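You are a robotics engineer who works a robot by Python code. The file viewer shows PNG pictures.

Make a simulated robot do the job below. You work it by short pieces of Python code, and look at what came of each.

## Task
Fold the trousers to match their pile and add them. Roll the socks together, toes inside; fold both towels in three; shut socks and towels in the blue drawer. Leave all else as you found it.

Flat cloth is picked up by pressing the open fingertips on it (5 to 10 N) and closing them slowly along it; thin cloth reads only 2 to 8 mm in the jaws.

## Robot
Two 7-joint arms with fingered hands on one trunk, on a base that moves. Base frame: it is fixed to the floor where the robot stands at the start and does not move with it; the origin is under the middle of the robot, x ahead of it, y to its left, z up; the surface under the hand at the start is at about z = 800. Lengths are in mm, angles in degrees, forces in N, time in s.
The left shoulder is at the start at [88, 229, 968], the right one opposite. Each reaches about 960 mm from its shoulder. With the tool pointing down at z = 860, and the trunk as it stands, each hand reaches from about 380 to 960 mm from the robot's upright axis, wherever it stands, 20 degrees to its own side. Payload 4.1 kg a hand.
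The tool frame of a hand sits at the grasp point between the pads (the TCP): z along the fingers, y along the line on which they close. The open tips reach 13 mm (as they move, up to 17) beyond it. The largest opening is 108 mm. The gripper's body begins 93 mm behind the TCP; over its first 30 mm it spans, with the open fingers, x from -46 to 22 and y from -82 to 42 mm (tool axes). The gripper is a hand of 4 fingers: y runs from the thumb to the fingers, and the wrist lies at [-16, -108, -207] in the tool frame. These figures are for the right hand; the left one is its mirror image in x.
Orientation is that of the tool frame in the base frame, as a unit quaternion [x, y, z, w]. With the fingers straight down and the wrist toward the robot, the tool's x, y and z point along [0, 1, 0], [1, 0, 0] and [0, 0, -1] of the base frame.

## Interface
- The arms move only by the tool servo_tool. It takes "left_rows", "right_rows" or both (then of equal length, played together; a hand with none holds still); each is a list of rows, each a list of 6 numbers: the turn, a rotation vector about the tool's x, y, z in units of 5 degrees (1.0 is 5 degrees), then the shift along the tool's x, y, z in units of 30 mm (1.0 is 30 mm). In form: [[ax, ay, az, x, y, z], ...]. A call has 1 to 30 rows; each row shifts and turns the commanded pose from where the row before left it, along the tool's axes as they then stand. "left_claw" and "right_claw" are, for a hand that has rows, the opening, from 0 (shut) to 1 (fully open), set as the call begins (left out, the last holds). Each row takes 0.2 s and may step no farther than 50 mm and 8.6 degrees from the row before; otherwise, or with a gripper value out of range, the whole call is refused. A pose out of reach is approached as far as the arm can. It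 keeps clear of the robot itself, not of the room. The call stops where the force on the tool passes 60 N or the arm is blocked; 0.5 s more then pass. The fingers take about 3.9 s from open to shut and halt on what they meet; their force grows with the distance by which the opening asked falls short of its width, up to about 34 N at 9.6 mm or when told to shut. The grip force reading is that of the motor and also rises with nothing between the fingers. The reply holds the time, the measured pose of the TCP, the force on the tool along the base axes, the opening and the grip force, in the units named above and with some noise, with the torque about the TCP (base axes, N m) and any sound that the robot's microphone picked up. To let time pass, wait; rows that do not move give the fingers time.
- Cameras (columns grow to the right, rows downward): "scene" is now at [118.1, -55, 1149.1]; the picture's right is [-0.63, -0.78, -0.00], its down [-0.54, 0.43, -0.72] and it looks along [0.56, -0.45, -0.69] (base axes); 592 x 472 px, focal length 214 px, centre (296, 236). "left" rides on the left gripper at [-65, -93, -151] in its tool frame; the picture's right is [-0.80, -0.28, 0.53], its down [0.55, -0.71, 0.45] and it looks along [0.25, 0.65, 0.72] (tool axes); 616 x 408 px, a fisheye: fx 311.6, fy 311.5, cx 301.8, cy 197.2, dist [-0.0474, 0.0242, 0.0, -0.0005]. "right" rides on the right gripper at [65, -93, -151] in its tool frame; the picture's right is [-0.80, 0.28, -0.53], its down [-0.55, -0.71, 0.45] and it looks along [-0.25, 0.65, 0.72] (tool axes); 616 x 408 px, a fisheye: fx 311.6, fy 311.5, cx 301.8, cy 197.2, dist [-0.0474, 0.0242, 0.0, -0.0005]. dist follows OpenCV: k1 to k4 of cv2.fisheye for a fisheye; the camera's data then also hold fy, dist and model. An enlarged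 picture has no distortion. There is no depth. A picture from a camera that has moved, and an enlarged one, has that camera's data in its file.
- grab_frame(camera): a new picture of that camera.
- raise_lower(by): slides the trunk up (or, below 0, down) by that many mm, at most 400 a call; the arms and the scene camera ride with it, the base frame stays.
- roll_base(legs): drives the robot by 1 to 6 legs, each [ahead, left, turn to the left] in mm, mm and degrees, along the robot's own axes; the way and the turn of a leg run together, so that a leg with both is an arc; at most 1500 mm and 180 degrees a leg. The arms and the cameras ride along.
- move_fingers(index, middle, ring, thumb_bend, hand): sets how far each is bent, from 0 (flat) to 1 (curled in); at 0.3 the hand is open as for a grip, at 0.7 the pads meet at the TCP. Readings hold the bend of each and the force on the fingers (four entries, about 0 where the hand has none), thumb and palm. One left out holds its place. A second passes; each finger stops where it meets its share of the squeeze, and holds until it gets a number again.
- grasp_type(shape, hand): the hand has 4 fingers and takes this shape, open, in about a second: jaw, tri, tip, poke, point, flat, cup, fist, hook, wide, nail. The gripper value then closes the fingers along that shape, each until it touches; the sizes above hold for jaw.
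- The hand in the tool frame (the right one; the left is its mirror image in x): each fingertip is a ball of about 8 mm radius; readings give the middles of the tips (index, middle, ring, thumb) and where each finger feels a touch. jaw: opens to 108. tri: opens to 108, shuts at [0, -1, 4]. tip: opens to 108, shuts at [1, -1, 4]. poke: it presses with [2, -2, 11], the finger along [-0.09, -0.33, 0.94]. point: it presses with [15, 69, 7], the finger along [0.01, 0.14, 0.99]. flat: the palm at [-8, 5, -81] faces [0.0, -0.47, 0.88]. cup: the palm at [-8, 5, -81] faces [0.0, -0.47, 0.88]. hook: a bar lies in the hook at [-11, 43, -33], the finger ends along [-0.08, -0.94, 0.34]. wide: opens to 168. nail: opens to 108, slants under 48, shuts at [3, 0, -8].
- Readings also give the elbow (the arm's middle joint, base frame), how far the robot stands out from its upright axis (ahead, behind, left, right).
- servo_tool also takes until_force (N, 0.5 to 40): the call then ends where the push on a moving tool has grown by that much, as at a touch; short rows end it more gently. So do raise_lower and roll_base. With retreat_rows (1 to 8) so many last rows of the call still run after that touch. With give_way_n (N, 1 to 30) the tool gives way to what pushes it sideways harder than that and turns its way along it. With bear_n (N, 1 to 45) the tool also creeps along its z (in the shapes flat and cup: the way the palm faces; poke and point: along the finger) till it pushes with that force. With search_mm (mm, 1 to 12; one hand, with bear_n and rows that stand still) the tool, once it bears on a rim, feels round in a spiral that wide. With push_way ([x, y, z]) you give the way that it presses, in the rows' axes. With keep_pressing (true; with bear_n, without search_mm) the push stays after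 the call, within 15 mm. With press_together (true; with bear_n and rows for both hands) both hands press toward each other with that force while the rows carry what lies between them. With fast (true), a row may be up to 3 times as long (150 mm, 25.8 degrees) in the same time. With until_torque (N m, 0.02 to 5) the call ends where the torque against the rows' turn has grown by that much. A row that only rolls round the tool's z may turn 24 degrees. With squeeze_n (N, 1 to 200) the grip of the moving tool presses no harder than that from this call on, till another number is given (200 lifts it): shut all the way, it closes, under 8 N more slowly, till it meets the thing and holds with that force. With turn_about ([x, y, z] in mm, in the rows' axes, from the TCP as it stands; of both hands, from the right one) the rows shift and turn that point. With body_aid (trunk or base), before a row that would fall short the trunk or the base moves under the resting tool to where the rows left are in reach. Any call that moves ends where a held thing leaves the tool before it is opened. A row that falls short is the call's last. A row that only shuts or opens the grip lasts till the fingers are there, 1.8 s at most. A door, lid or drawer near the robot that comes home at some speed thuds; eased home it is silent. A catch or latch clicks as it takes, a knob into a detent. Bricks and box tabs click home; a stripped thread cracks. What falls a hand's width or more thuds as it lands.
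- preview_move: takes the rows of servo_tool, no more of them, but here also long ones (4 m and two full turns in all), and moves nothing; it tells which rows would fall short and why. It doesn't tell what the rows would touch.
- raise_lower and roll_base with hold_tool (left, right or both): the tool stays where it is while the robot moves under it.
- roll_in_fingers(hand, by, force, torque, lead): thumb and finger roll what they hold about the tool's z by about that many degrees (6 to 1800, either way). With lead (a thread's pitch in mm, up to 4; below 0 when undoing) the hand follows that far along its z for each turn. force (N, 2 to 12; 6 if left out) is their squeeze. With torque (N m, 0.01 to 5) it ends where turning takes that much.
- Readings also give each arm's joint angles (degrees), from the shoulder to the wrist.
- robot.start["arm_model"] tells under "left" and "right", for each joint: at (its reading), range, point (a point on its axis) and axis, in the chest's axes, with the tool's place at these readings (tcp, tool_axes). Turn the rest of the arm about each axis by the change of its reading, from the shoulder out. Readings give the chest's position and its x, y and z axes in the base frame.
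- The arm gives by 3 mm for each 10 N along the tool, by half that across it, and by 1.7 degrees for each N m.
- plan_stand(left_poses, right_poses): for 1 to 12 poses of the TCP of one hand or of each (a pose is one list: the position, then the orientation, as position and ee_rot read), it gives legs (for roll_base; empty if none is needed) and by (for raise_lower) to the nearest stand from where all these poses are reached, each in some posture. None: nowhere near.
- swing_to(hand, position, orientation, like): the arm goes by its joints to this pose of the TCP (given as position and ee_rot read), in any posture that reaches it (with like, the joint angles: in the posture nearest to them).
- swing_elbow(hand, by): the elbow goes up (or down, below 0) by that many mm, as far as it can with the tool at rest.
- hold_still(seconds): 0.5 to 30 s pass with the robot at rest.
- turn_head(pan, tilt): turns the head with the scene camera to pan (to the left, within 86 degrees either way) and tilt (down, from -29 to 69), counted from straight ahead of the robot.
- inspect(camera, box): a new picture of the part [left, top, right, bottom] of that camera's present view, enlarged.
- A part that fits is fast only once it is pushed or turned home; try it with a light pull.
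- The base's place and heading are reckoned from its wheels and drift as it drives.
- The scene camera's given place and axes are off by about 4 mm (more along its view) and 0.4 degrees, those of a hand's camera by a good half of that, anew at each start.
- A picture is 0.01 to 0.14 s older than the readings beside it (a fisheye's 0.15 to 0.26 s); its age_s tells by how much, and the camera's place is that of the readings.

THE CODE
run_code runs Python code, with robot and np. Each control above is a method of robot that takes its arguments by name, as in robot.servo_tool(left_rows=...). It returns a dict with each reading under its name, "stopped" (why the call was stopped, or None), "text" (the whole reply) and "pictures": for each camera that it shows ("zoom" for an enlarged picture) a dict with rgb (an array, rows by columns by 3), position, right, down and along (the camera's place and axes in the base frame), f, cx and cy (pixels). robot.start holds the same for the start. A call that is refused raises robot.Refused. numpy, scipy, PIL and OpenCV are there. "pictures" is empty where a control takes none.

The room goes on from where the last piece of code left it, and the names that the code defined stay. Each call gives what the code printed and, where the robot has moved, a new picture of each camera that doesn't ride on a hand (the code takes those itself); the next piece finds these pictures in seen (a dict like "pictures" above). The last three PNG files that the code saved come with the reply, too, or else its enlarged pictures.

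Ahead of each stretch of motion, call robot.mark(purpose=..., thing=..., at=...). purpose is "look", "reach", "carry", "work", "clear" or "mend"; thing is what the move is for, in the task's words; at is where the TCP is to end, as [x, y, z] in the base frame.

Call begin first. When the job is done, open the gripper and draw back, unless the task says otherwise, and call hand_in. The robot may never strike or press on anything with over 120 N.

Request:
begin()

```text
The code runs in /workdir/runs/start0.
time_s: 0.0
left_position: [556.5, -88.3, 1128.6]
left_ee_rot: [0.707, 0.707, 0.0, -0.001]
left_wrist_force: [0.0, 0.0, 0.0]
left_ft_torque: [0.0, 0.0, 0.0]
left_grip_width: 107.6
left_finger_force: 0.1
left_shape: jaw
left_bend: [0.3, 0.3, 0.3, 0.3]
left_finger forces: [0.0, 0.0, 0.0, 0.0, 0.0, 0.0]
left_fingertips: [[-9.0, 60.5, 3.8], [9.9, 62.0, 3.7], [28.1, 61.6, -0.2], [7.2, -60.7, 2.4]]
left_joint angles: [125.8, 32.6, -64.0, 67.0, -93.7, 101.6, -118.2]
left_elbow: [385.0, 232.0, 1211.0]
right_position: [400.3, -544.8, 817.2]
right_ee_rot: [0.706, 0.708, -0.001, -0.001]
right_wrist_force: [0.0, 0.0, 0.0]
right_ft_torque: [0.0, 0.0, 0.0]
right_grip_width: 108.0
right_finger_force: 0.0
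right_shape: jaw
right_bend: [0.3, 0.3, 0.3, 0.3]
right_finger forces: [0.0, 0.1, 0.1, 0.0, 0.0, 0.0]
right_fingertips: [[9.0, 61.4, 4.4], [-11.0, 62.0, 3.9], [-28.1, 62.8, -0.4], [-6.4, -60.5, 2.2]]
right_joint angles: [-33.0, 76.3, 51.9, 133.6, 81.1, -77.3, 25.5]
right_elbow: [-21.0, -611.0, 889.0]
trunk travel left (down, up): [-442.0, 498.0]
robot x, y, heading: [-0.9, -0.2, -0.0]
stands out: [640.0, 290.0, 310.0, 680.0]
chest position: [2.5, -2.2, 934.8]
chest axes: [[1.0, 0.0, -0.0027], [0.0, 1.0, 0.0024], [0.0027, -0.0024, 1.0]]
head pan, tilt: [-38.8, 43.4]
at 0 s; pictures: scene
```

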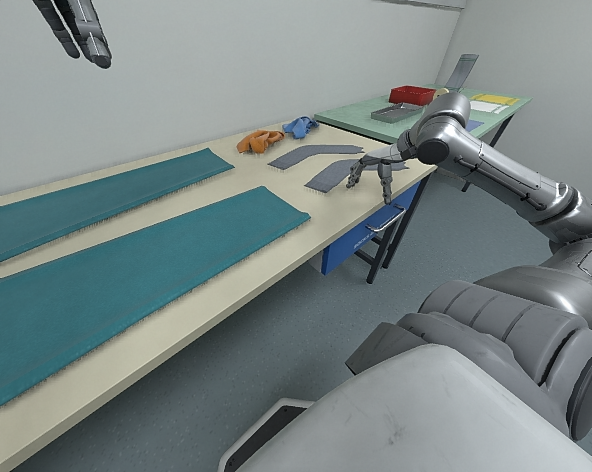

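```python
import json
from PIL import Image
print({k:(v if k not in('pictures','text') else None) for k,v in robot.start.items()})
def save(p,name,scale=1):
    im=Image.fromarray(np.asarray(p['rgb']).astype('uint8'))
    if scale!=1: im=im.resize((int(im.width*scale),int(im.height*scale)),Image.LANCZOS)
    im.save(name)
def meta(p): return {k:v for k,v in p.items() if k!='rgb'}
r=robot.grab_frame(camera='scene'); p=r['pictures']['scene']; print(meta(p)); save(p,'s0.png',2)
S0=p
r=robot.inspect(camera='scene',box=[220,90,440,270]); print(meta(r['pictures']['zoom'])); save(r['pictures']['zoom'],'z0.png')
r=robot.grab_frame(camera='left'); save(r['pictures']['left'],'l0.png',1.5); print(meta(r['pictures']['left']))
```

```text
{'stopped': None, 'text': None, 'time_s': 0.0, 'left_position': [556.5, -88.3, 1128.6], 'left_ee_rot': [0.707, 0.707, 0.0, -0.001], 'left_wrist_force': [0.0, 0.0, 0.0], 'left_ft_torque': [0.0, 0.0, 0.0], 'left_grip_width': 107.6, 'left_finger_force': 0.1, 'left_shape': 'jaw', 'left_bend': [0.3, 0.3, 0.3, 0.3], 'left_finger forces': [0.0, 0.0, 0.0, 0.0, 0.0, 0.0], 'left_fingertips': [[-9.0, 60.5, 3.8], [9.9, 62.0, 3.7], [28.1, 61.6, -0.2], [7.2, -60.7, 2.4]], 'left_joint angles': [125.8, 32.6, -64.0, 67.0, -93.7, 101.6, -118.2], 'left_elbow': [385.0, 232.0, 1211.0], 'right_position': [400.3, -544.8, 817.2], 'right_ee_rot': [0.706, 0.708, -0.001, -0.001], 'right_wrist_force': [0.0, 0.0, 0.0], 'right_ft_torque': [0.0, 0.0, 0.0], 'right_grip_width': 108.0, 'right_finger_force': 0.0, 'right_shape': 'jaw', 'right_bend': [0.3, 0.3, 0.3, 0.3], 'right_finger forces': [0.0, 0.1, 0.1, 0.0, 0.0, 0.0], 'right_fingertips': [[9.0, 61.4, 4.4], [-11.0, 62.0, 3.9], [-28.1, 62.8, -0.4], [-6.4, -60.5, 2.2]], 'right_joint angles': [-33.0, 76.3, 51.9, 133.6, 81.1, -77.3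, 25.5], 'right_elbow': [-21.0, -611.0, 889.0], 'trunk travel left (down, up)': [-442.0, 498.0], 'robot x, y, heading': [-0.9, -0.2, -0.0], 'stands out': [640.0, 290.0, 310.0, 680.0], 'chest position': [2.5, -2.2, 934.8], 'chest axes': [[1.0, 0.0, -0.0027], [0.0, 1.0, 0.0024], [0.0027, -0.0024, 1.0]], 'head pan, tilt': [-38.8, 43.4], 'pictures': None, 'arm_model': {'left': {'at': [125.78, 32.59, -64.01, 66.95, -93.72, 101.61, -118.23], 'range': [[-66.0, 170.0], [-23.0, 147.0], [-147.0, 147.0], [2.0, 144.0], [-164.0, 164.0], [-115.0, 115.0], [-172.0, 172.0]], 'point': [[67.5, 167.9, 0.1], [85.1, 231.4, 32.9], [174.7, 241.5, 104.0], [381.9, 234.6, 276.7], [431.5, 158.2, 338.9], [441.4, -66.1, 403.9], [474.7, -66.3, 360.1]], 'axis': [[0.0008, -0.956, -0.2933], [-0.5867, -0.2379, 0.7741], [-0.7805, -0.0886, -0.6188], [0.6219, -0.2101, -0.7544], [-0.2475, 0.8612, -0.4439], [0.701, 0.4754, 0.5315], [-0.6053, 0.0025, 0.796]], 'slides': [False, False, False, False, False, False, False], 'tcp': [550.5, -83.0, 197.5], 'tool_axes': [[-0.0007, 1.0, -0.0037], [1.0, 0.0007, 0.0043], [0.0043, -0.0037, -1.0]]}, 'right': {'at': [-33.02, 76.29, 51.92, 133.59, 81.06, -77.32, 25.54], 'range': [[-66.0, 170.0], [-23.0, 147.0], [-147.0, 147.0], [2.0, 144.0], [-164.0, 164.0], [-115.0, 115.0], [-172.0, 172.0]], 'point': [[67.5, -163.5, 0.9], [55.7, -236.0, 4.4], [23.6, -344.8, -13.6], [-23.4, -608.7, -44.7], [77.4, -592.6, -3.2], [286.9, -556.2, 94.0], [320.2, -556.4, 50.2]], 'axis': [[-0.0008, -0.9546, 0.2978], [-0.8398, 0.1623, 0.5181], [-0.2795, -0.9474, -0.1562], [-0.374, -0.0425, 0.9265], [0.8332, 0.4233, 0.3558], [0.3442, -0.9006, 0.2654], [0.605, -0.0034, -0.7962]], 'slides': [False, False, False, False, False, False, False], 'tcp': [395.9, -541.0, -112.6], 'tool_axes': [[-0.0011, 1.0, -0.005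], [1.0, 0.0011, 0.004], [0.004, -0.005, -1.0]]}}}
{'position': array([ 118.1,  -55. , 1149.1]), 'right': array([-6.268e-01, -7.792e-01, -2.000e-04]), 'down': array([-0.5378,  0.4328, -0.7235]), 'along': array([ 0.5638, -0.4534, -0.6903]), 'f': 214.2, 'cx': 296.0, 'cy': 236.0, 'age_s': 0.093}
{'position': array([ 118.1,  -55. , 1149.1]), 'right': array([-6.268e-01, -7.792e-01, -2.000e-04]), 'down': array([-0.5378,  0.4328, -0.7235]), 'along': array([ 0.5638, -0.4534, -0.6903]), 'f': 561.8, 'cx': 206.8, 'cy': 382.8, 'age_s': 0.093}
{'position': array([ 464.5, -152.6, 1280.4]), 'right': array([-0.2836, -0.7973, -0.5329]), 'down': array([-0.7059,  0.5497, -0.4468]), 'along': array([ 0.649 ,  0.2494, -0.7187]), 'f': 311.6, 'cx': 301.8, 'cy': 197.2, 'fy': 311.5, 'dist': array([-0.0474,  0.0242,  0.    , -0.0005]), 'model': 'fisheye', 'age_s': 0.208}
at 0 s; pictures: s0.png, z0.png, l0.png
```

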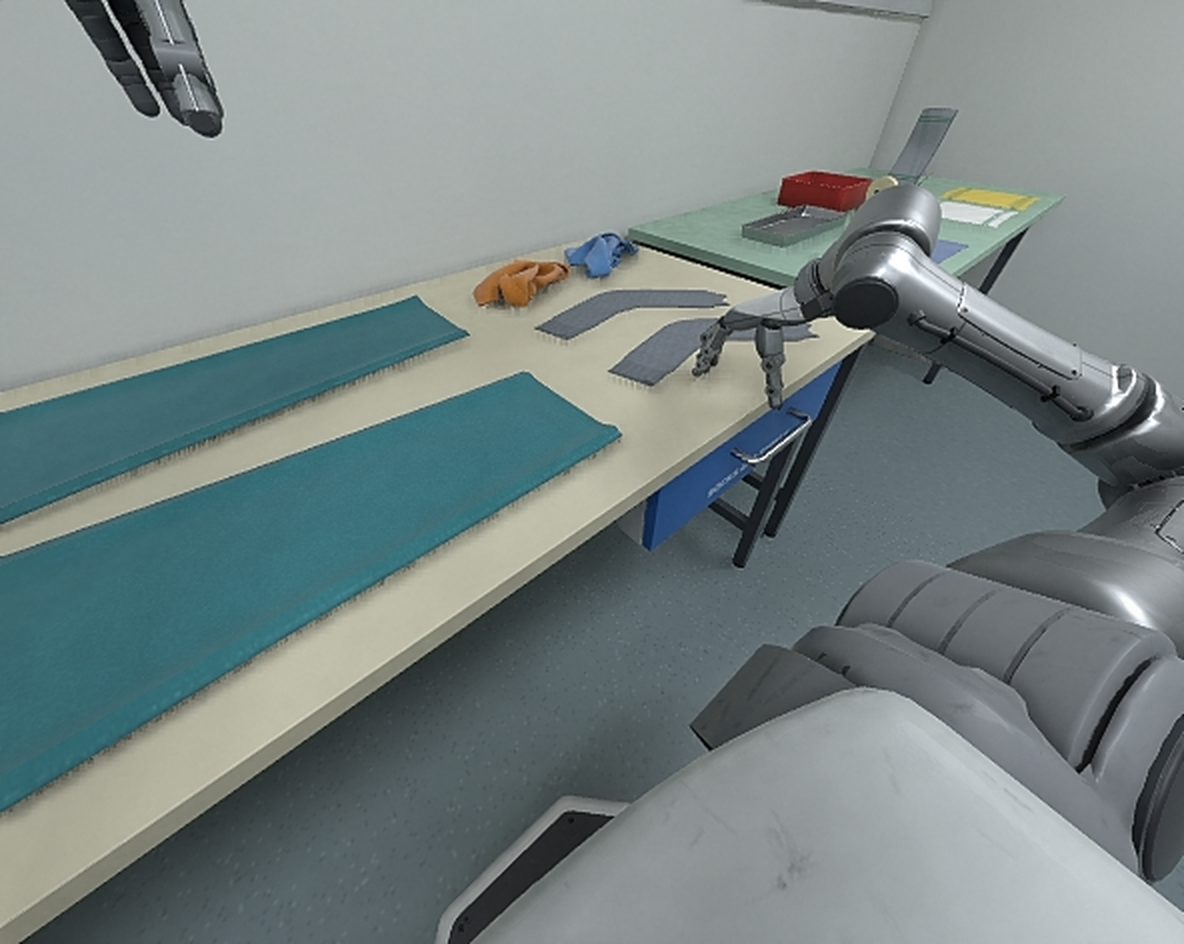

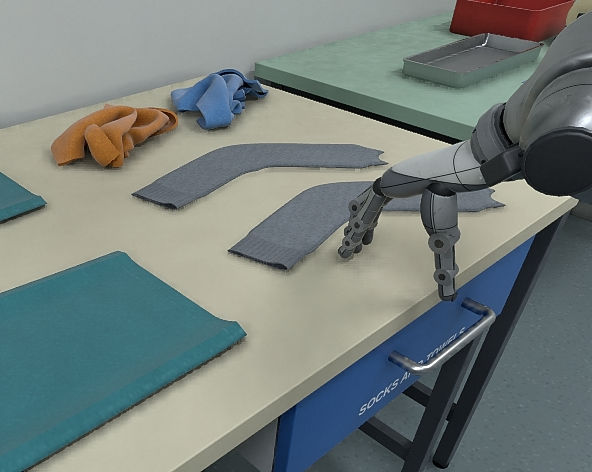

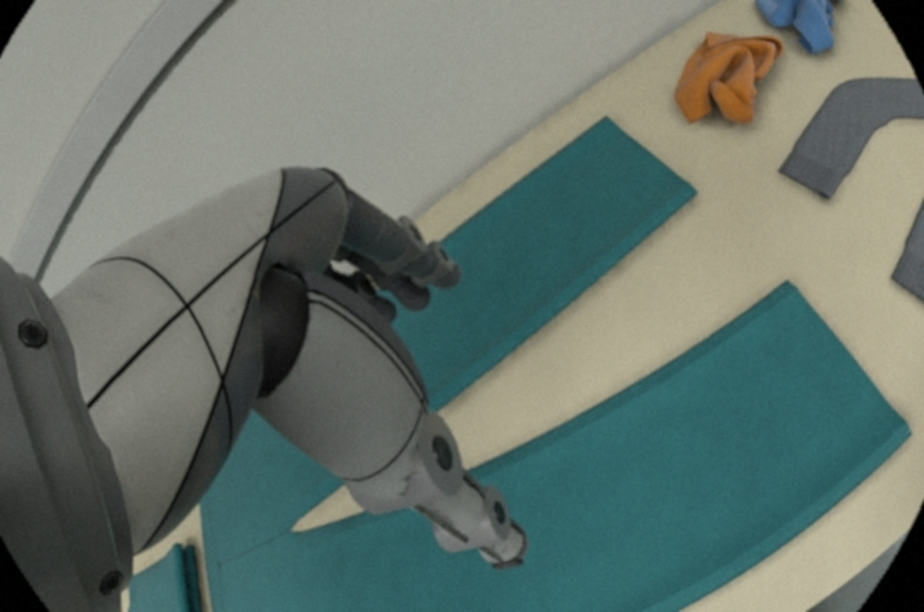

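```python
robot.mark(purpose='look',thing='trousers and their pile',at=[556.5,-88.3,1128.6])
r=robot.turn_head(pan=30,tilt=40)
print(r['text'])
r=robot.grab_frame(camera='scene'); p=r['pictures']['scene']; print(meta(p)); save(p,'s1.png',2); S1=p
r=robot.grab_frame(camera='right'); save(r['pictures']['right'],'r0.png',1.5); print(meta(r['pictures']['right'])); R0=r['pictures']['right']
```

```text
time_s: 1.8
left_position: [556.2, -88.3, 1128.7]
left_ee_rot: [0.707, 0.707, 0.0, -0.001]
left_wrist_force: [0.3, -0.4, -0.1]
left_ft_torque: [0.01, 0.08, 0.02]
left_grip_width: 107.6
left_finger_force: 0.0
left_shape: jaw
left_bend: [0.3, 0.3, 0.3, 0.3]
left_finger forces: [0.0, 0.0, 0.0, 0.0, 0.1, 0.0]
left_fingertips: [[-9.0, 60.5, 3.8], [9.9, 62.0, 3.7], [28.1, 61.6, -0.2], [7.2, -60.7, 2.4]]
left_joint angles: [125.8, 32.6, -64.0, 66.9, -93.7, 101.7, -118.3]
left_elbow: [385.0, 231.0, 1211.0]
right_position: [400.4, -545.1, 816.9]
right_ee_rot: [0.706, 0.708, -0.001, -0.001]
right_wrist_force: [0.8, -0.5, -0.3]
right_ft_torque: [0.07, 0.14, 0.14]
right_grip_width: 108.0
right_finger_force: 0.1
right_shape: jaw
right_bend: [0.3, 0.3, 0.3, 0.3]
right_finger forces: [0.1, 0.0, 0.0, 0.0, 0.0, 0.1]
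right_fingertips: [[9.0, 61.4, 4.4], [-11.0, 62.0, 3.9], [-28.1, 62.8, -0.4], [-6.4, -60.5, 2.2]]
right_joint angles: [-33.0, 76.3, 51.9, 133.5, 81.1, -77.3, 25.5]
right_elbow: [-21.0, -611.0, 889.0]
trunk travel left (down, up): [-442.0, 498.0]
robot x, y, heading: [-0.9, -0.2, -0.0]
stands out: [640.0, 290.0, 310.0, 680.0]
chest position: [2.5, -2.2, 934.8]
chest axes: [[1.0, 0.0, -0.0026], [0.0, 1.0, 0.0023], [0.0026, -0.0023, 1.0]]
head pan, tilt: [29.9, 40.1]
{'position': array([ 127.5,   40.2, 1154.3]), 'right': array([ 0.4992, -0.8665, -0.0033]), 'down': array([-0.5596, -0.3195, -0.7647]), 'along': array([ 0.6615,  0.3836, -0.6444]), 'f': 214.2, 'cx': 296.0, 'cy': 236.0, 'age_s': 0.1}
{'position': array([ 307.5, -480.7,  968.6]), 'right': array([ 0.2841, -0.798 ,  0.5315]), 'down': array([-0.7066, -0.549 , -0.4464]), 'along': array([ 0.648 , -0.2487, -0.7198]), 'f': 311.6, 'cx': 301.8, 'cy': 197.2, 'fy': 311.5, 'dist': array([-0.0474,  0.0242,  0.    , -0.0005]), 'model': 'fisheye', 'age_s': 0.185}
at 2 s; pictures: scene, s1.png, r0.png
```

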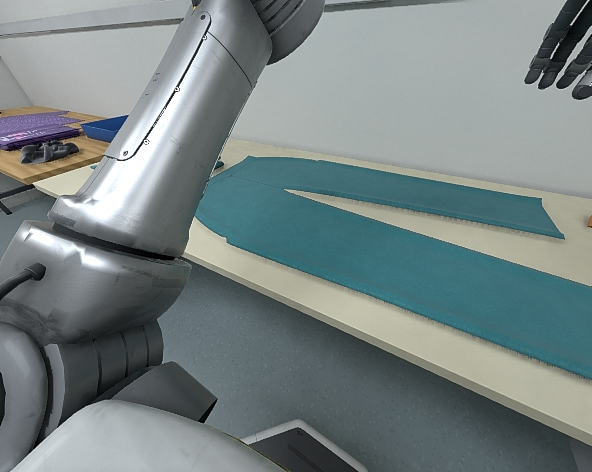

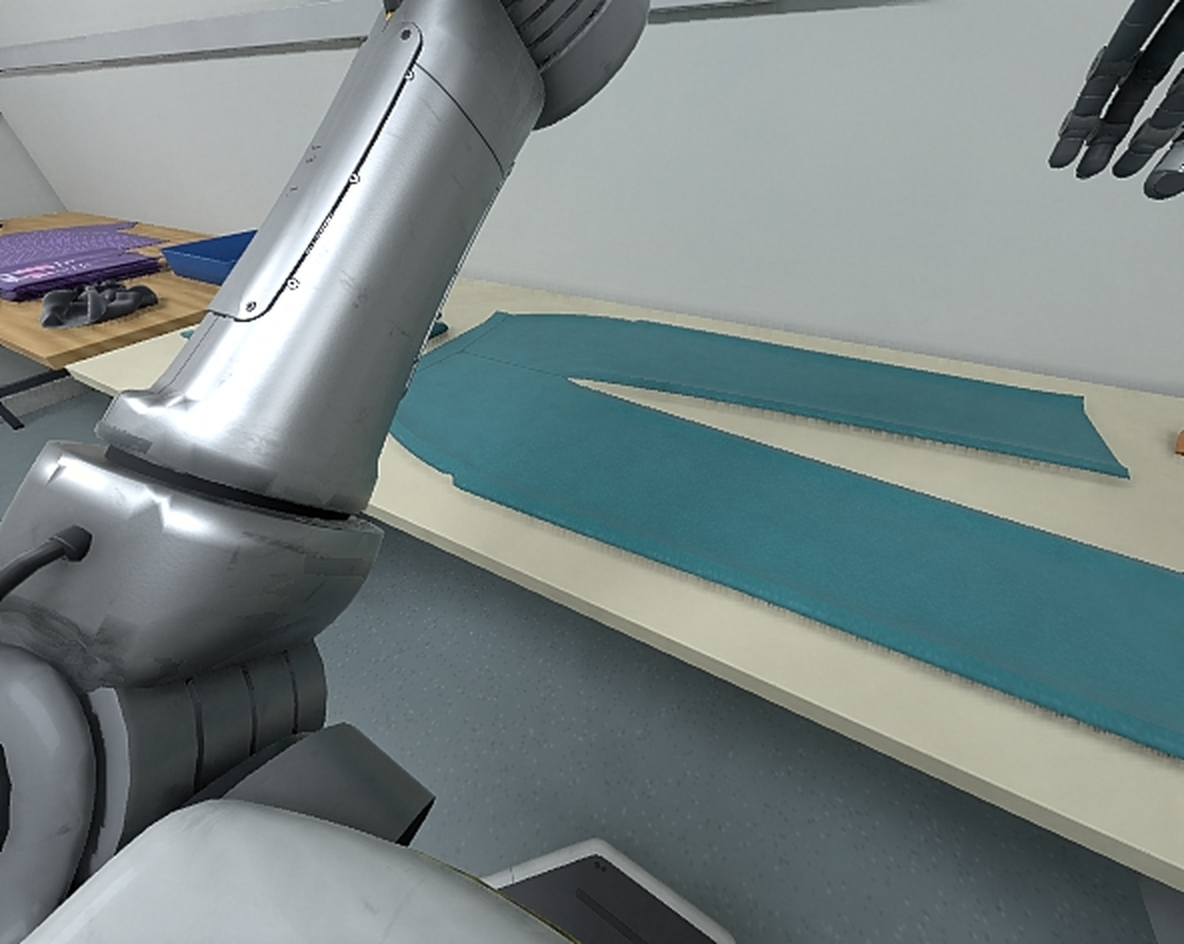

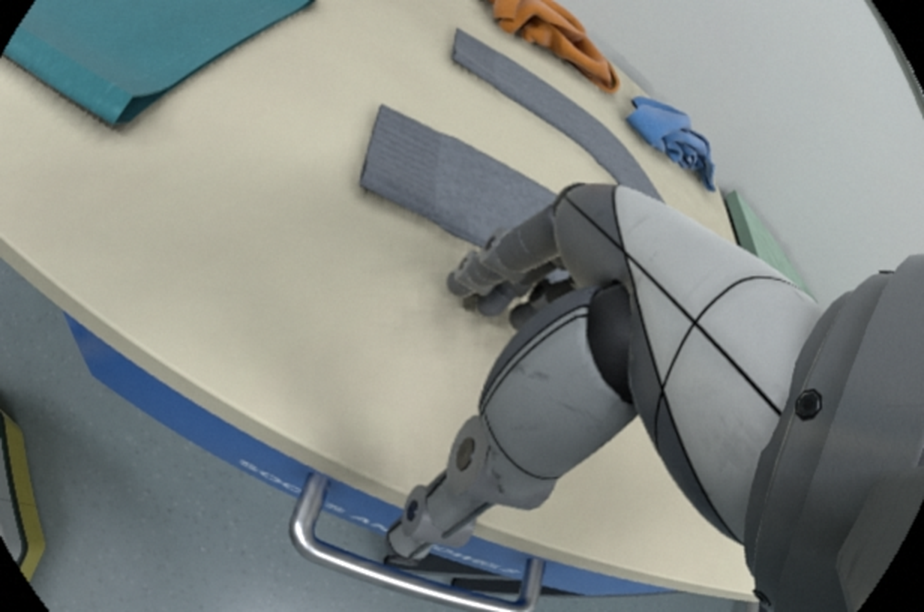

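```python
import cv2
from scipy.spatial.transform import Rotation as Rot
def proj(p,P):
    P=np.asarray(P,float); d=P-np.asarray(p['position'])
    x=d@np.asarray(p['right']); y=d@np.asarray(p['down']); z=d@np.asarray(p['along'])
    if p.get('model')=='fisheye':
        rr=np.hypot(x,y); th=np.arctan2(rr,z); k=p['dist']
        td=th*(1+k[0]*th**2+k[1]*th**4+k[2]*th**6+k[3]*th**8)
        s=td/np.maximum(rr,1e-9)
        u=p['cx']+p['f']*x*s; v=p['cy']+p['fy']*y*s
        bad=th>1.35
    else:
        u=p['cx']+p['f']*x/z; v=p['cy']+p['f']*y/z; bad=z<=1
    u=np.where(bad,-1e4,u); v=np.where(bad,-1e4,v)
    return np.stack([u,v],-1)
def ray(p,u,v):
    if p.get('model')=='fisheye':
        a=(u-p['cx'])/p['f']; b=(v-p['cy'])/p['fy']; td=np.hypot(a,b); k=p['dist']; th=td
        for _ in range(30): th=td/(1+k[0]*th**2+k[1]*th**4+k[2]*th**6+k[3]*th**8)
        s=np.sin(th)/max(td,1e-9); d=np.array([a*s,b*s,np.cos(th)])
    else: d=np.array([(u-p['cx'])/p['f'],(v-p['cy'])/p['f'],1.])
    D=d[0]*np.asarray(p['right'])+d[1]*np.asarray(p['down'])+d[2]*np.asarray(p['along'])
    return D/np.linalg.norm(D)
def onz(p,u,v,z=800):
    D=ray(p,u,v); o=np.asarray(p['position']); return o+D*(z-o[2])/D[2]
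def tri(*obs):
    A=np.zeros((3,3)); b=np.zeros(3)
    for p,u,v in obs:
        D=ray(p,u,v); M=np.eye(3)-np.outer(D,D); A+=M; b+=M@np.asarray(p['position'])
    X=np.linalg.solve(A,b)
    return X,[float(np.linalg.norm(np.cross(X-p['position'],ray(p,u,v)))) for p,u,v in obs]
def ortho(p,name=None,xr=(300,1050),yr=(-1050,1000),z=800,s=0.7,grid=100):
    # image: up = +x, right = -y
    W=int((yr[1]-yr[0])*s); H=int((xr[1]-xr[0])*s)
    yy=yr[1]-(np.arange(W)+.5)/s; xx=xr[1]-(np.arange(H)+.5)/s
    X,Y=np.meshgrid(xx,yy,indexing='ij')
    uv=proj(p,np.stack([X,Y,np.full_like(X,z)],-1)).astype('float32')-0.5
    im=cv2.remap(np.ascontiguousarray(p['rgb']).astype('uint8'),uv[...,0],uv[...,1],cv2.INTER_CUBIC)
    if grid:
        ov=im.copy()
        for gx in range(int(np.ceil(xr[0]/grid)*grid),int(xr[1])+1,grid):
            v=int((xr[1]-gx)*s); cv2.line(ov,(0,v),(W,v),(255,255,255),1)
        for gy in range(int(np.ceil(yr[0]/grid)*grid),int(yr[1])+1,grid):
            u=int((yr[1]-gy)*s); cv2.line(ov,(u,0),(u,H),(255,255,255),1)
        im=cv2.addWeighted(im,.75,ov,.25,0)
        for gx in range(int(np.ceil(xr[0]/grid)*grid),int(xr[1])+1,grid):
            v=int((xr[1]-gx)*s); cv2.putText(im,str(gx),(2,v-2),0,.4,(255,0,0),1)
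        for gy in range(int(np.ceil(yr[0]/grid)*grid),int(yr[1])+1,grid):
            u=int((yr[1]-gy)*s); cv2.putText(im,str(gy),(u+2,12),0,.4,(255,0,0),1)
    if name: Image.fromarray(im).save(name)
    return im
L0=robot.grab_frame(camera='left')['pictures']['left']
ortho(S0,'o0.png');ortho(S1,'o1.png');ortho(L0,'o2.png')
print(tri((S0,527/2,372/2),(L0,790/1.5,281/1.5),(R0,313/1.5,2/1.5)))
print(tri((S0,609/2,372/2),(R0,382/1.5,104/1.5)))
print(tri((S0,653/2,385/2),(R0,360/1.5,186/1.5)))
print(tri((S0,622/2,436/2),(L0,910/1.5,432/1.5),(R0,118/1.5,125/1.5)))
print(tri((S0,416/2,296/2),(L0,606/1.5,116/1.5),(S1,1083/2,396/2)))
print(tri((S0,469/2,335/2),(L0,697/1.5,192/1.5),(S1,1130/2,478/2)))
```

```text
(array([ 631.50740359, -344.6842844 ,  804.69320224]), [4.047012513796166, 5.672675185377036, 5.389987775493507])
(array([ 561.78560253, -446.11207687,  800.11723044]), [0.6416777699287547, 0.6416777699287802])
(array([ 487.04315782, -469.15618645,  802.26400436]), [2.492765035020856, 2.492765035020986])
(array([ 422.83509404, -355.16986724,  807.92867843]), [5.022855546238024, 4.659122136757393, 0.8180867590005038])
(array([1012.40620095, -326.41374911,  812.94443402]), [4.524499805169201, 3.90155883661872, 1.1519540832102886])
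(array([ 803.30902865, -335.03247477,  805.97836481]), [4.379025375025758, 5.220599751272066, 0.9214738519683835])
at 2 s; pictures: o0.png, o1.png, o2.png
```

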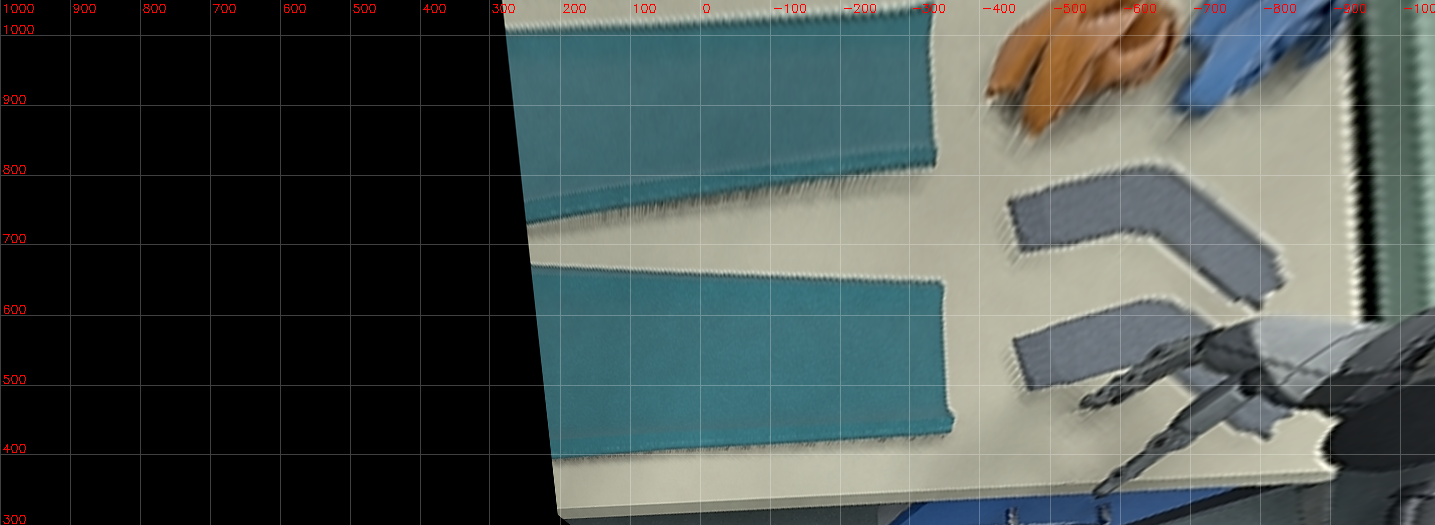

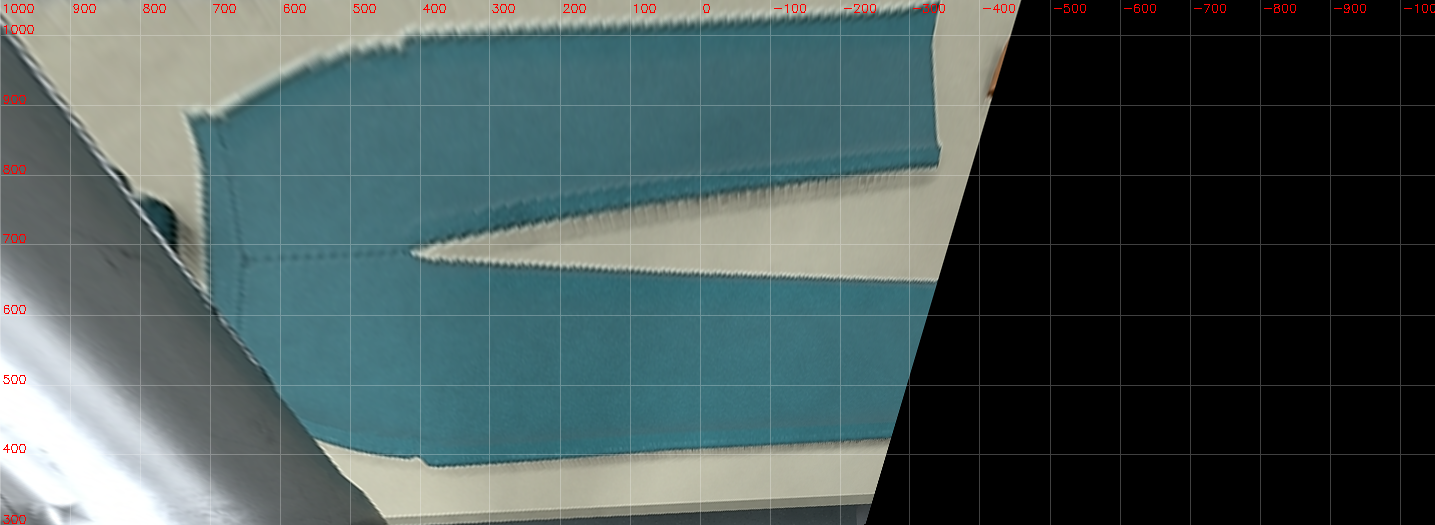

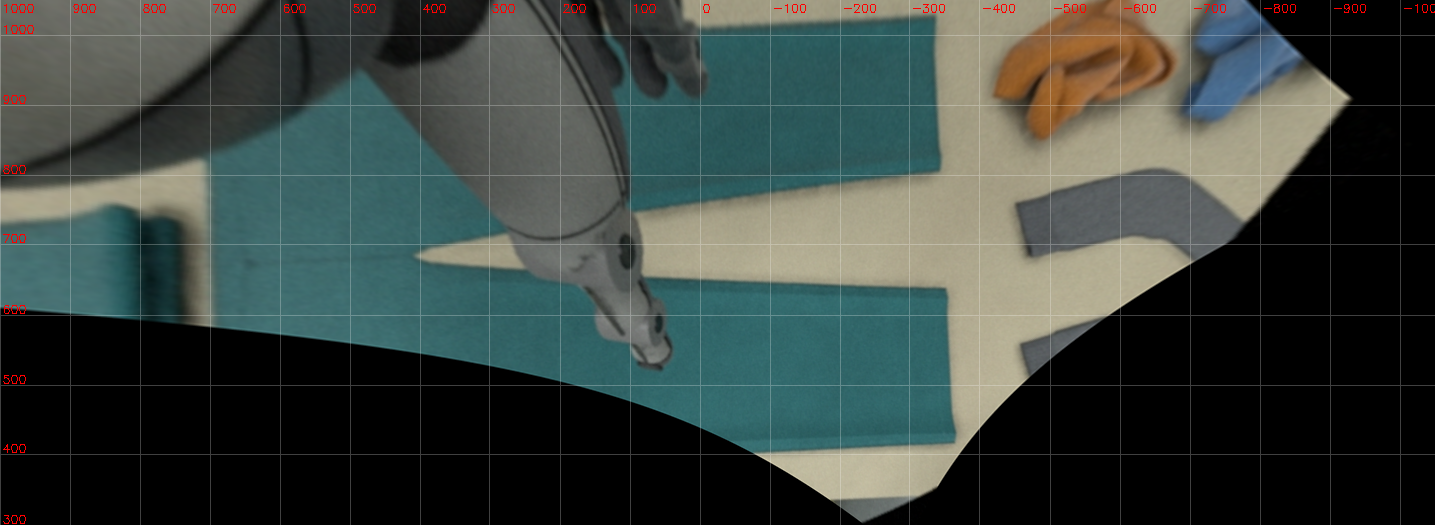

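```python
r=robot.inspect(camera='left',box=[70,330,190,408]); save(r['pictures']['zoom'],'z0.png',1.5)
r=robot.inspect(camera='scene',box=[0,100,150,220]); save(r['pictures']['zoom'],'z1.png',1.5)
r=robot.inspect(camera='scene',box=[180,120,330,240]); save(r['pictures']['zoom'],'z2.png',1.5)
```

```text
at 2 s; pictures: z0.png, z1.png, z2.png
```

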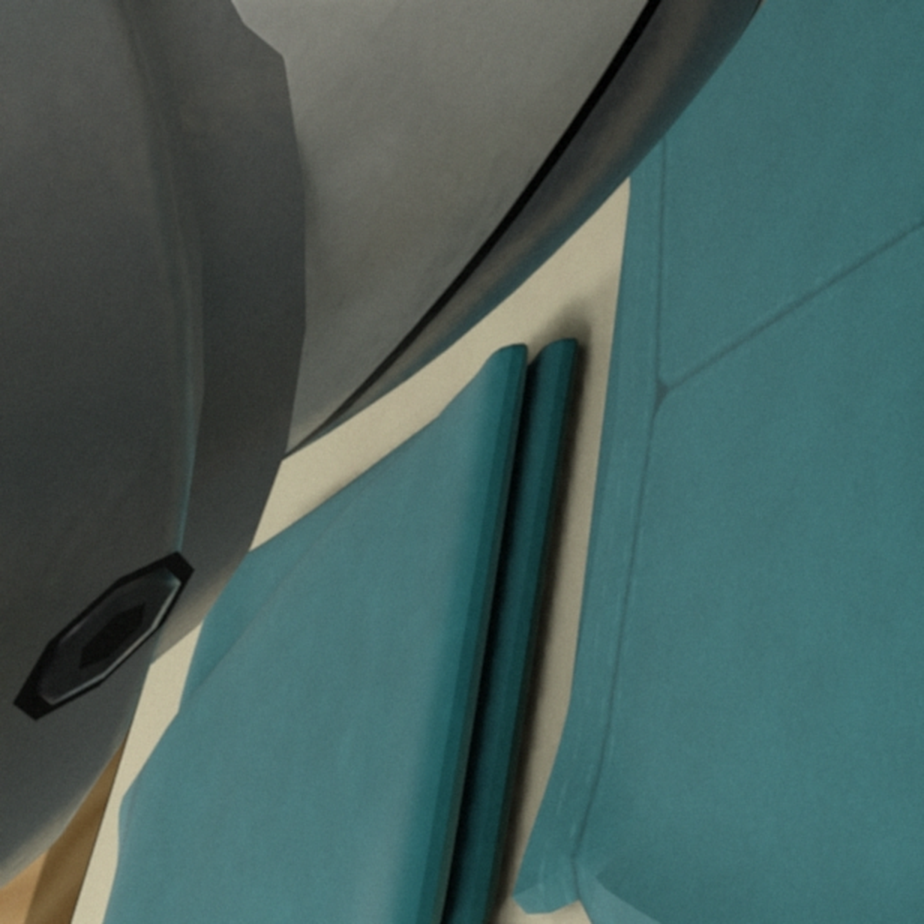

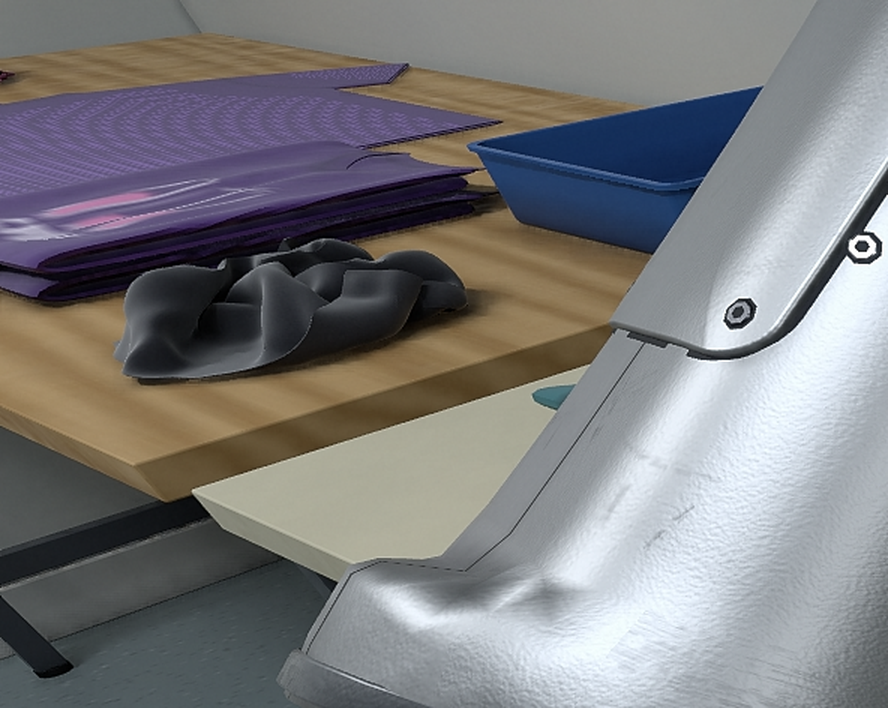

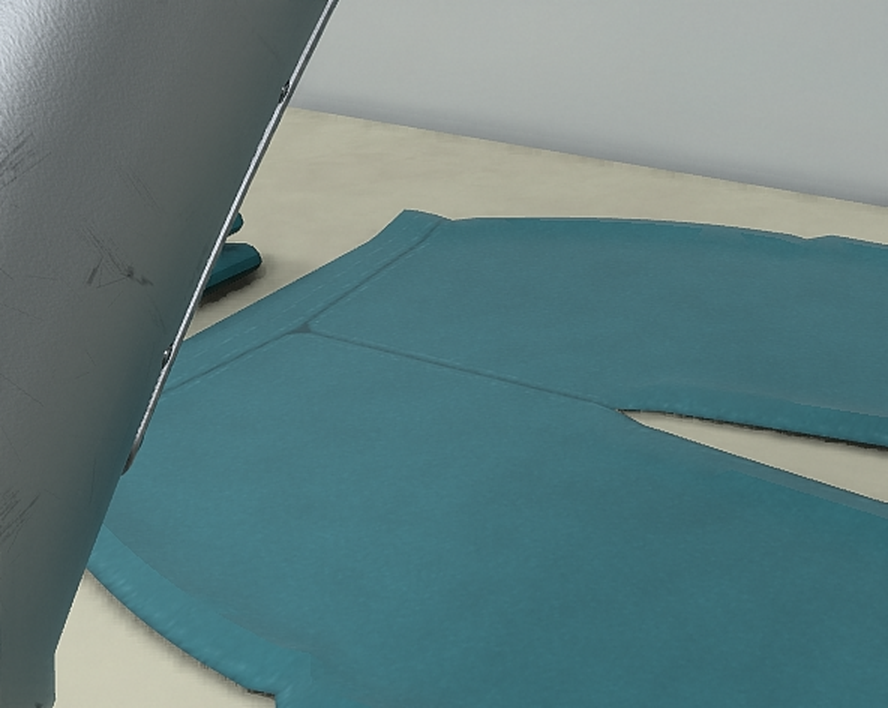

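```python
from scipy.optimize import least_squares
AM=robot.start['arm_model']
def fk_chest(h,q,all=False):
    m=AM[h]; R=np.eye(3); t=np.zeros(3); pts=[]
    for i in range(7):
        a=np.array(m['axis'][i]); a/=np.linalg.norm(a); p=np.array(m['point'][i])
        pts.append(R@p+t)
        Ri=Rot.from_rotvec(a*np.radians(q[i]-m['at'][i])).as_matrix()
        t=R@(p-Ri@p)+t; R=R@Ri
    T=R@np.array(m['tcp'])+t; A=R@np.array(m['tool_axes']).T
    return (T,A,np.array(pts)) if all else (T,A)
def ik(h,P,R,chest,yaw=0,q0=None,w=0.02):
    C=Rot.from_euler('z',yaw,degrees=True).as_matrix()
    Pc=C.T@(np.array(P)-np.array(chest)); Rc=C.T@R
    rg=np.array(AM[h]['range'])
    if q0 is None: q0=np.array([20,55,50,90,80,-70,40.])*(1 if h=='right' else np.array([1,1,-1,1,-1,-1,-1]))
    q0=np.clip(q0,rg[:,0]+1.1,rg[:,1]-1.1)
    def f(q):
        T,A=fk_chest(h,q)
        return np.r_[T-Pc,300*Rot.from_matrix(A@Rc.T).as_rotvec(),w*(q-q0)]
    s=least_squares(f,q0,bounds=(rg[:,0]+1,rg[:,1]-1))
    T,A,pts=fk_chest(h,s.x,True)
    return s.x.round(0),round(float(np.linalg.norm(s.fun[:6])),1),(C@pts[3]+chest).round(0)
R_DOWN=np.array([[0,1,0],[1,0,0],[0,0,-1.]]).T
def ori(yaw=0,pitch=0,roll=0):
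    # yaw about base z; pitch>0: fingers lean toward tool +y (away from the wrist); roll about tool y
    return Rot.from_euler('z',yaw,degrees=True).as_matrix()@R_DOWN@Rot.from_euler('x',-pitch,degrees=True).as_matrix()@Rot.from_euler('y',roll,degrees=True).as_matrix()
def quat(R): return Rot.from_matrix(R).as_quat().tolist()
print(ori(0,20).round(2))
for cz in (935,1035,1135,1235):
    print('chest z',cz)
    for cx in (0,100):
      for h,P,yw in (('left',[960,560,810],0),('right',[1000,-290,810],0),('left',[440,560,810],0),('right',[460,-290,810],0)):
        print(' ',cx,h,P,ik(h,P,ori(yw),[cx,170,cz]))
```

```text
[[ 0.    0.94  0.34]
 [ 1.    0.    0.  ]
 [ 0.    0.34 -0.94]]
chest z 935
  0 left [960, 560, 810] (array([  87.,   46.,  -80.,   27.,  -90.,   48., -171.]), 81.9, array([441., 557., 989.]))
  0 right [1000, -290, 810] (array([ 87.,  39., -76.,  21.,  90., -46.,   3.]), 93.0, array([ 457., -171.,  976.]))
  0 left [440, 560, 810] (array([  40.,  118.,  -40.,  128.,  -92.,   47., -139.]), 0.0, array([  67.,  758., 1102.]))
  0 right [460, -290, 810] (array([  0.,  71.,  24., 138.,  70., -92.,  38.]), 0.0, array([  98., -433.,  823.]))
  100 left [960, 560, 810] (array([  85.,   56.,  -76.,   43.,  -90.,   55., -171.]), 23.7, array([506., 619., 998.]))
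  100 right [1000, -290, 810] (array([ 87.,  41., -69.,  21.,  89., -57.,  -3.]), 15.0, array([ 551., -187.,  985.]))
  100 left [440, 560, 810] (array([  56.,  137.,  -63.,  142.,  -87.,   36., -147.]), 0.0, array([  56.,  710., 1144.]))
  100 right [460, -290, 810] (array([-65.,  84.,  69., 143.,  82., -59.,  38.]), 23.5, array([  43., -430.,  998.]))
chest z 1035
  0 left [960, 560, 810] (array([  80.,   43.,  -81.,   26.,  -90.,   41., -171.]), 79.9, array([ 444.,  553., 1040.]))
  0 right [1000, -290, 810] (array([ 80.,  36., -77.,  21.,  90., -39.,   4.]), 93.7, array([ 456., -171., 1027.]))
  0 left [440, 560, 810] (array([  29.,  109.,  -39.,  130., -113.,   44., -126.]), 0.0, array([ 104.,  776., 1153.]))
  0 right [460, -290, 810] (array([ -6.,  60.,  16., 138.,  54., -87.,  32.]), 0.0, array([  68., -404.,  851.]))
  100 left [960, 560, 810] (array([  77.,   53.,  -78.,   42.,  -90.,   46., -171.]), 20.4, array([ 510.,  617., 1049.]))
  100 right [1000, -290, 810] (array([ 79.,  39., -69.,  21.,  89., -49.,  -3.]), 14.0, array([ 551., -187., 1032.]))
  100 left [440, 560, 810] (array([  27.,  127.,  -49.,  143., -121.,   28., -114.]), 8.8, array([ 146.,  732., 1246.]))
  100 right [460, -290, 810] (array([-65.,  86.,  42., 143.,  53., -44.,  49.]), 21.2, array([  52., -433., 1089.]))
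chest z 1135
  0 left [960, 560, 810] (array([  74.,   39.,  -82.,   23.,  -90.,   33., -171.]), 86.9, array([ 443.,  542., 1090.]))
  0 right [1000, -290, 810] (array([ 74.,  34., -80.,  21.,  90., -31.,   6.]), 104.8, array([ 450., -169., 1079.]))
  0 left [440, 560, 810] (array([  26.,   98.,  -48.,  129., -133.,   44., -116.]), 0.0, array([ 134.,  788., 1182.]))
  0 right [460, -290, 810] (array([-10.,  50.,   7., 132.,  41., -78.,  25.]), 0.0, array([  38., -363.,  893.]))
  100 left [960, 560, 810] (array([  71.,   49.,  -80.,   39.,  -90.,   38., -171.]), 24.6, array([ 514.,  605., 1099.]))
  100 right [1000, -290, 810] (array([ 72.,  36., -70.,  21.,  90., -40.,  -2.]), 24.0, array([ 545., -185., 1080.]))
  100 left [440, 560, 810] (array([ -10.,  109.,  -21.,  143., -149.,   41.,  -97.]), 0.1, array([ 193.,  778., 1245.]))
  100 right [460, -290, 810] (array([-36.,  63.,  12., 143.,  38., -60.,  36.]), 0.1, array([  23., -399., 1001.]))
chest z 1235
  0 left [960, 560, 810] (array([  68.,   34.,  -84.,   18.,  -90.,   25., -171.]), 104.1, array([ 437.,  526., 1140.]))
  0 right [1000, -290, 810] (array([ 68.,  31., -86.,  21.,  90., -22.,  12.]), 126.5, array([ 439., -166., 1134.]))
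  0 left [440, 560, 810] (array([  25.,   87.,  -57.,  122., -150.,   43., -110.]), 0.0, array([ 157.,  786., 1212.]))
  0 right [460, -290, 810] (array([-13.,  41.,   1., 123.,  31., -68.,  18.]), 0.0, array([  18., -318.,  949.]))
  100 left [960, 560, 810] (array([  65.,   43.,  -82.,   32.,  -90.,   29., -171.]), 37.7, array([ 515.,  581., 1146.]))
  100 right [1000, -290, 810] (array([ 65.,  33., -74.,  21.,  90., -30.,   0.]), 45.5, array([ 533., -181., 1129.]))
  100 left [440, 560, 810] (array([   1.,   93.,  -42.,  136., -163.,   45., -100.]), 0.0, array([ 193.,  795., 1231.]))
  100 right [460, -290, 810] (array([-28.,  36.,   9., 134.,  32., -67.,  12.]), 0.0, array([  16., -289.,  959.]))
at 2 s; pictures: none, as the robot has not moved
```

```python
from scipy.spatial.transform import Slerp
from scipy.interpolate import PchipInterpolator
ST={}
def upd(r):
    for k,v in r.items():
        if k not in('pictures','text'): ST[k]=v
    return r
upd(r0:=robot.start)
def pose(h): return np.array(ST[h+'_position'],float),Rot.from_quat(ST[h+'_ee_rot']).as_matrix()
def show(r=None,hs=('left','right')):
    if r is not None:
        upd(r)
        if r.get('stopped'): print('STOPPED:',r['stopped'])
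        known=('time_s','left_','right_','trunk travel','robot x','stands out','chest ','head pan')
        for l in r['text'].split('\n'):
            if not l.startswith(known): print('  >',l)
    for h in hs:
        P,R=pose(h); yaw=np.degrees(np.arctan2(-R[0,0],R[1,0]))
        print(h[0],P.round(1),'yaw',round(yaw,1),'z',R[:,2].round(2),'F',ST[h+'_wrist_force'],'w',ST[h+'_grip_width'],'gf',ST[h+'_finger_force'],'q',np.round(ST[h+'_joint angles']).astype(int).tolist(),'el',ST[h+'_elbow'])
    print('t',ST['time_s'],'base',ST['robot x, y, heading'],'chest',ST['chest position'])
def rows_from(start,poses):
    P,R=start; rows=[]
    for Pn,Rn in poses:
        rows.append(np.r_[np.degrees(Rot.from_matrix(R.T@Rn).as_rotvec())/5,R.T@(Pn-P)/30].round(5).tolist()); P,R=Pn,Rn
    return rows
def plan(left=None,right=None,v=40,w=7.5,ease=True,n=None,smooth=True):
    # left/right: lists of (P,R or None), equal length; v mm per row, w degrees per row
    W={}
    for h,l in(('left',left),('right',right)):
        if l is None: continue
        s=pose(h); L=[s]
        for P,R in l: L.append((np.array(P,float) if P is not None else L[-1][0],R if R is not None else L[-1][1]))
        W[h]=L
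    m=len(next(iter(W.values())))
    dt=[max(max(np.linalg.norm(L[i+1][0]-L[i][0])/v,np.degrees(Rot.from_matrix(L[i][1].T@L[i+1][1]).magnitude())/w,1e-3) for L in W.values()) for i in range(m-1)]
    T=np.r_[0,np.cumsum(dt)]
    N=n or max(1,int(np.ceil(T[-1]+(1.5 if ease and T[-1]>1.5 else 0))))
    while True:
        wt=np.ones(N)
        if ease and N>=4: wt[0]=.5; wt[-1]=.35; wt[-2]=.75
        ts=np.cumsum(wt)/wt.sum()*T[-1]; ts[-1]=T[-1]; ts=np.minimum(ts,T[-1])
        out={}; ok=True
        for h,L in W.items():
            Ps=np.array([a for a,b in L])
            Pi=PchipInterpolator(T,Ps)(ts) if smooth and m>2 else np.stack([np.interp(ts,T,Ps[:,k]) for k in range(3)],1)
            Ri=Slerp(T,Rot.from_matrix([b for a,b in L]))(ts).as_matrix()
            rows=rows_from(L[0],list(zip(Pi,Ri))); a=np.array(rows)
            if np.linalg.norm(a[:,:3],axis=1).max()*5>8.5 or np.linalg.norm(a[:,3:],axis=1).max()*30>49.5: ok=False
            out[h+'_rows']=rows
        if ok: return out
        N+=1
def go(left=None,right=None,v=40,w=7.5,ease=True,n=None,smooth=True,quiet=False,pad=0,**kw):
    pl=plan(left,right,v,w,ease,n,smooth)
    for k in pl: pl[k]=pl[k]+[[0]*6]*pad
    N=len(next(iter(pl.values()))); parts=int(np.ceil(N/30)); per=int(np.ceil(N/parts))
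    for i in range(0,N,per):
        r=robot.servo_tool(**{k:x[i:i+per] for k,x in pl.items()},**kw); upd(r)
        if r.get('stopped'): break
    if not quiet or r.get('stopped'): show(r,[k[:-5] for k in pl])
    return r
def prev(left=None,right=None,**kw):
    pl=plan(left,right,**kw); N=len(next(iter(pl.values())))
    if N>30: pl=plan(left,right,v=200,w=40,n=None) if False else {k:x[:30] for k,x in pl.items()}; print('only first 30 of',N)
    r=robot.preview_move(**pl); print(N,'rows:',r['text']); return r
def pic(cam='scene',name=None,scale=1.5):
    p=robot.grab_frame(camera=cam)['pictures'][cam]
    if name: save(p,name,scale)
    return p
def zoom(cam,box,name=None,scale=1.5):
    p=robot.inspect(camera=cam,box=[int(b) for b in box])['pictures']['zoom']
    if name: save(p,name,scale)
    return p
def zoom_at(cam,pts,name=None,scale=1.5,m=8):
    p=pic(cam); uv=proj(p,np.array(pts,float)); H,Wd=p['rgb'].shape[:2]
    box=[max(0,uv[:,0].min()-m),max(0,uv[:,1].min()-m),min(Wd,uv[:,0].max()+m),min(H,uv[:,1].max()+m)]
    return zoom(cam,box,name,scale)
prev(left=[([480,400,1000],ori(20))])
print(onz(S0,430,345,1000),onz(S0,430,345,950),onz(S1,298,419,300),onz(S1,298,419,200))
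print(tri((S0,283,398),(S1,298,419)))
for P in ([480,400,1000],[400,450,950]):
  print(ik('left',P,ori(20),[0,0,935],q0=ST['left_joint angles']))
```

```text
15 rows: every row is in reach
left fingertips at the last pose, as now bent (base frame): [[539.0, 413.0, 996.0], [533.0, 432.0, 996.0], [527.0, 449.0, 1000.0], [419.0, 387.0, 998.0]]
[ 103.73551462 -156.49682412 1000.        ] [  98.91845044 -190.53331779  950.        ] [251.30652998 107.70636569 300.        ] [265.79869081 115.60831649 200.        ]
(array([  23.54482091,  -12.34955153, 1807.70125964]), [9.20331635457229, 9.203316354572298])
(array([ 109.,  103.,  -75.,  111.,  -89.,   89., -129.]), 0.0, array([ 139.,  588., 1099.]))
(array([ 114.,  121.,  -84.,  122.,  -88.,   84., -136.]), 0.0, array([  29.,  602., 1054.]))
at 2 s; pictures: scene
```

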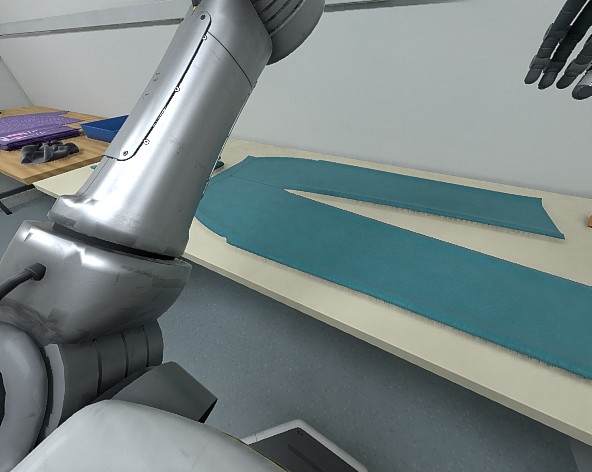

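```python
robot.mark(purpose='reach',thing='trousers',at=[520,600,1080])
show(robot.raise_lower(by=150))
go(left=[([520,420,1080],ori(25))],right=[([560,-450,1000],ori(0))],v=45)
show(robot.roll_base(legs=[[0,180,0]]))
S2=pic('scene','s.png',2); L2=pic('left','l.png')
```

```text
l [ 556.8  -88.3 1277.9] yaw 0.2 z [-0.  0. -1.] F [-1.4, 0.2, -2.7] w 107.6 gf 0.0 q [126, 33, -64, 67, -94, 102, -118] el [385.0, 232.0, 1361.0]
r [ 400.8 -545.2  966.1] yaw -0.0 z [-0.  0. -1.] F [-0.6, 1.2, -1.1] w 108.0 gf 0.1 q [-33, 76, 52, 134, 81, -77, 26] el [-21.0, -611.0, 1038.0]
t 4.2 base [-0.9, -0.2, -0.0] chest [3.1, -2.7, 1084.7]
  > left joints allow a turn about the tool's z of: [30.0, -310.0]
  > right joints allow a turn about the tool's z of: [130.0, -120.0]
l [ 520.   421.  1081.3] yaw 24.7 z [-0.01 -0.   -1.  ] F [-0.8, -0.1, -1.6] w 107.6 gf 0.0 q [93, 102, -69, 111, -96, 83, -124] el [154.0, 590.0, 1233.0]
r [ 557.8 -448.1 1003.1] yaw 0.2 z [-0. -0. -1.] F [-0.5, -0.6, -0.4] w 108.0 gf 0.1 q [-24, 119, 23, 122, 85, -45, 48] el [125.0, -573.0, 1266.0]
t 8.2 base [-0.9, -0.2, -0.0] chest [2.8, 0.0, 1085.3]
l [ 520.   604.1 1080.7] yaw 24.7 z [-0. -0. -1.] F [-1.1, -0.6, 0.3] w 107.6 gf 0.1 q [93, 102, -69, 111, -96, 82, -124] el [153.0, 773.0, 1233.0]
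r [ 556.3 -265.4 1003.2] yaw -0.2 z [ 0. -0. -1.] F [-1.4, -2.3, -0.3] w 108.0 gf 0.0 q [-24, 119, 23, 122, 84, -45, 49] el [123.0, -391.0, 1265.0]
t 10.2 base [-3.2, 181.3, -0.2] chest [2.2, 183.9, 1085.3]
at 10 s; pictures: scene, s.png, l.png
```

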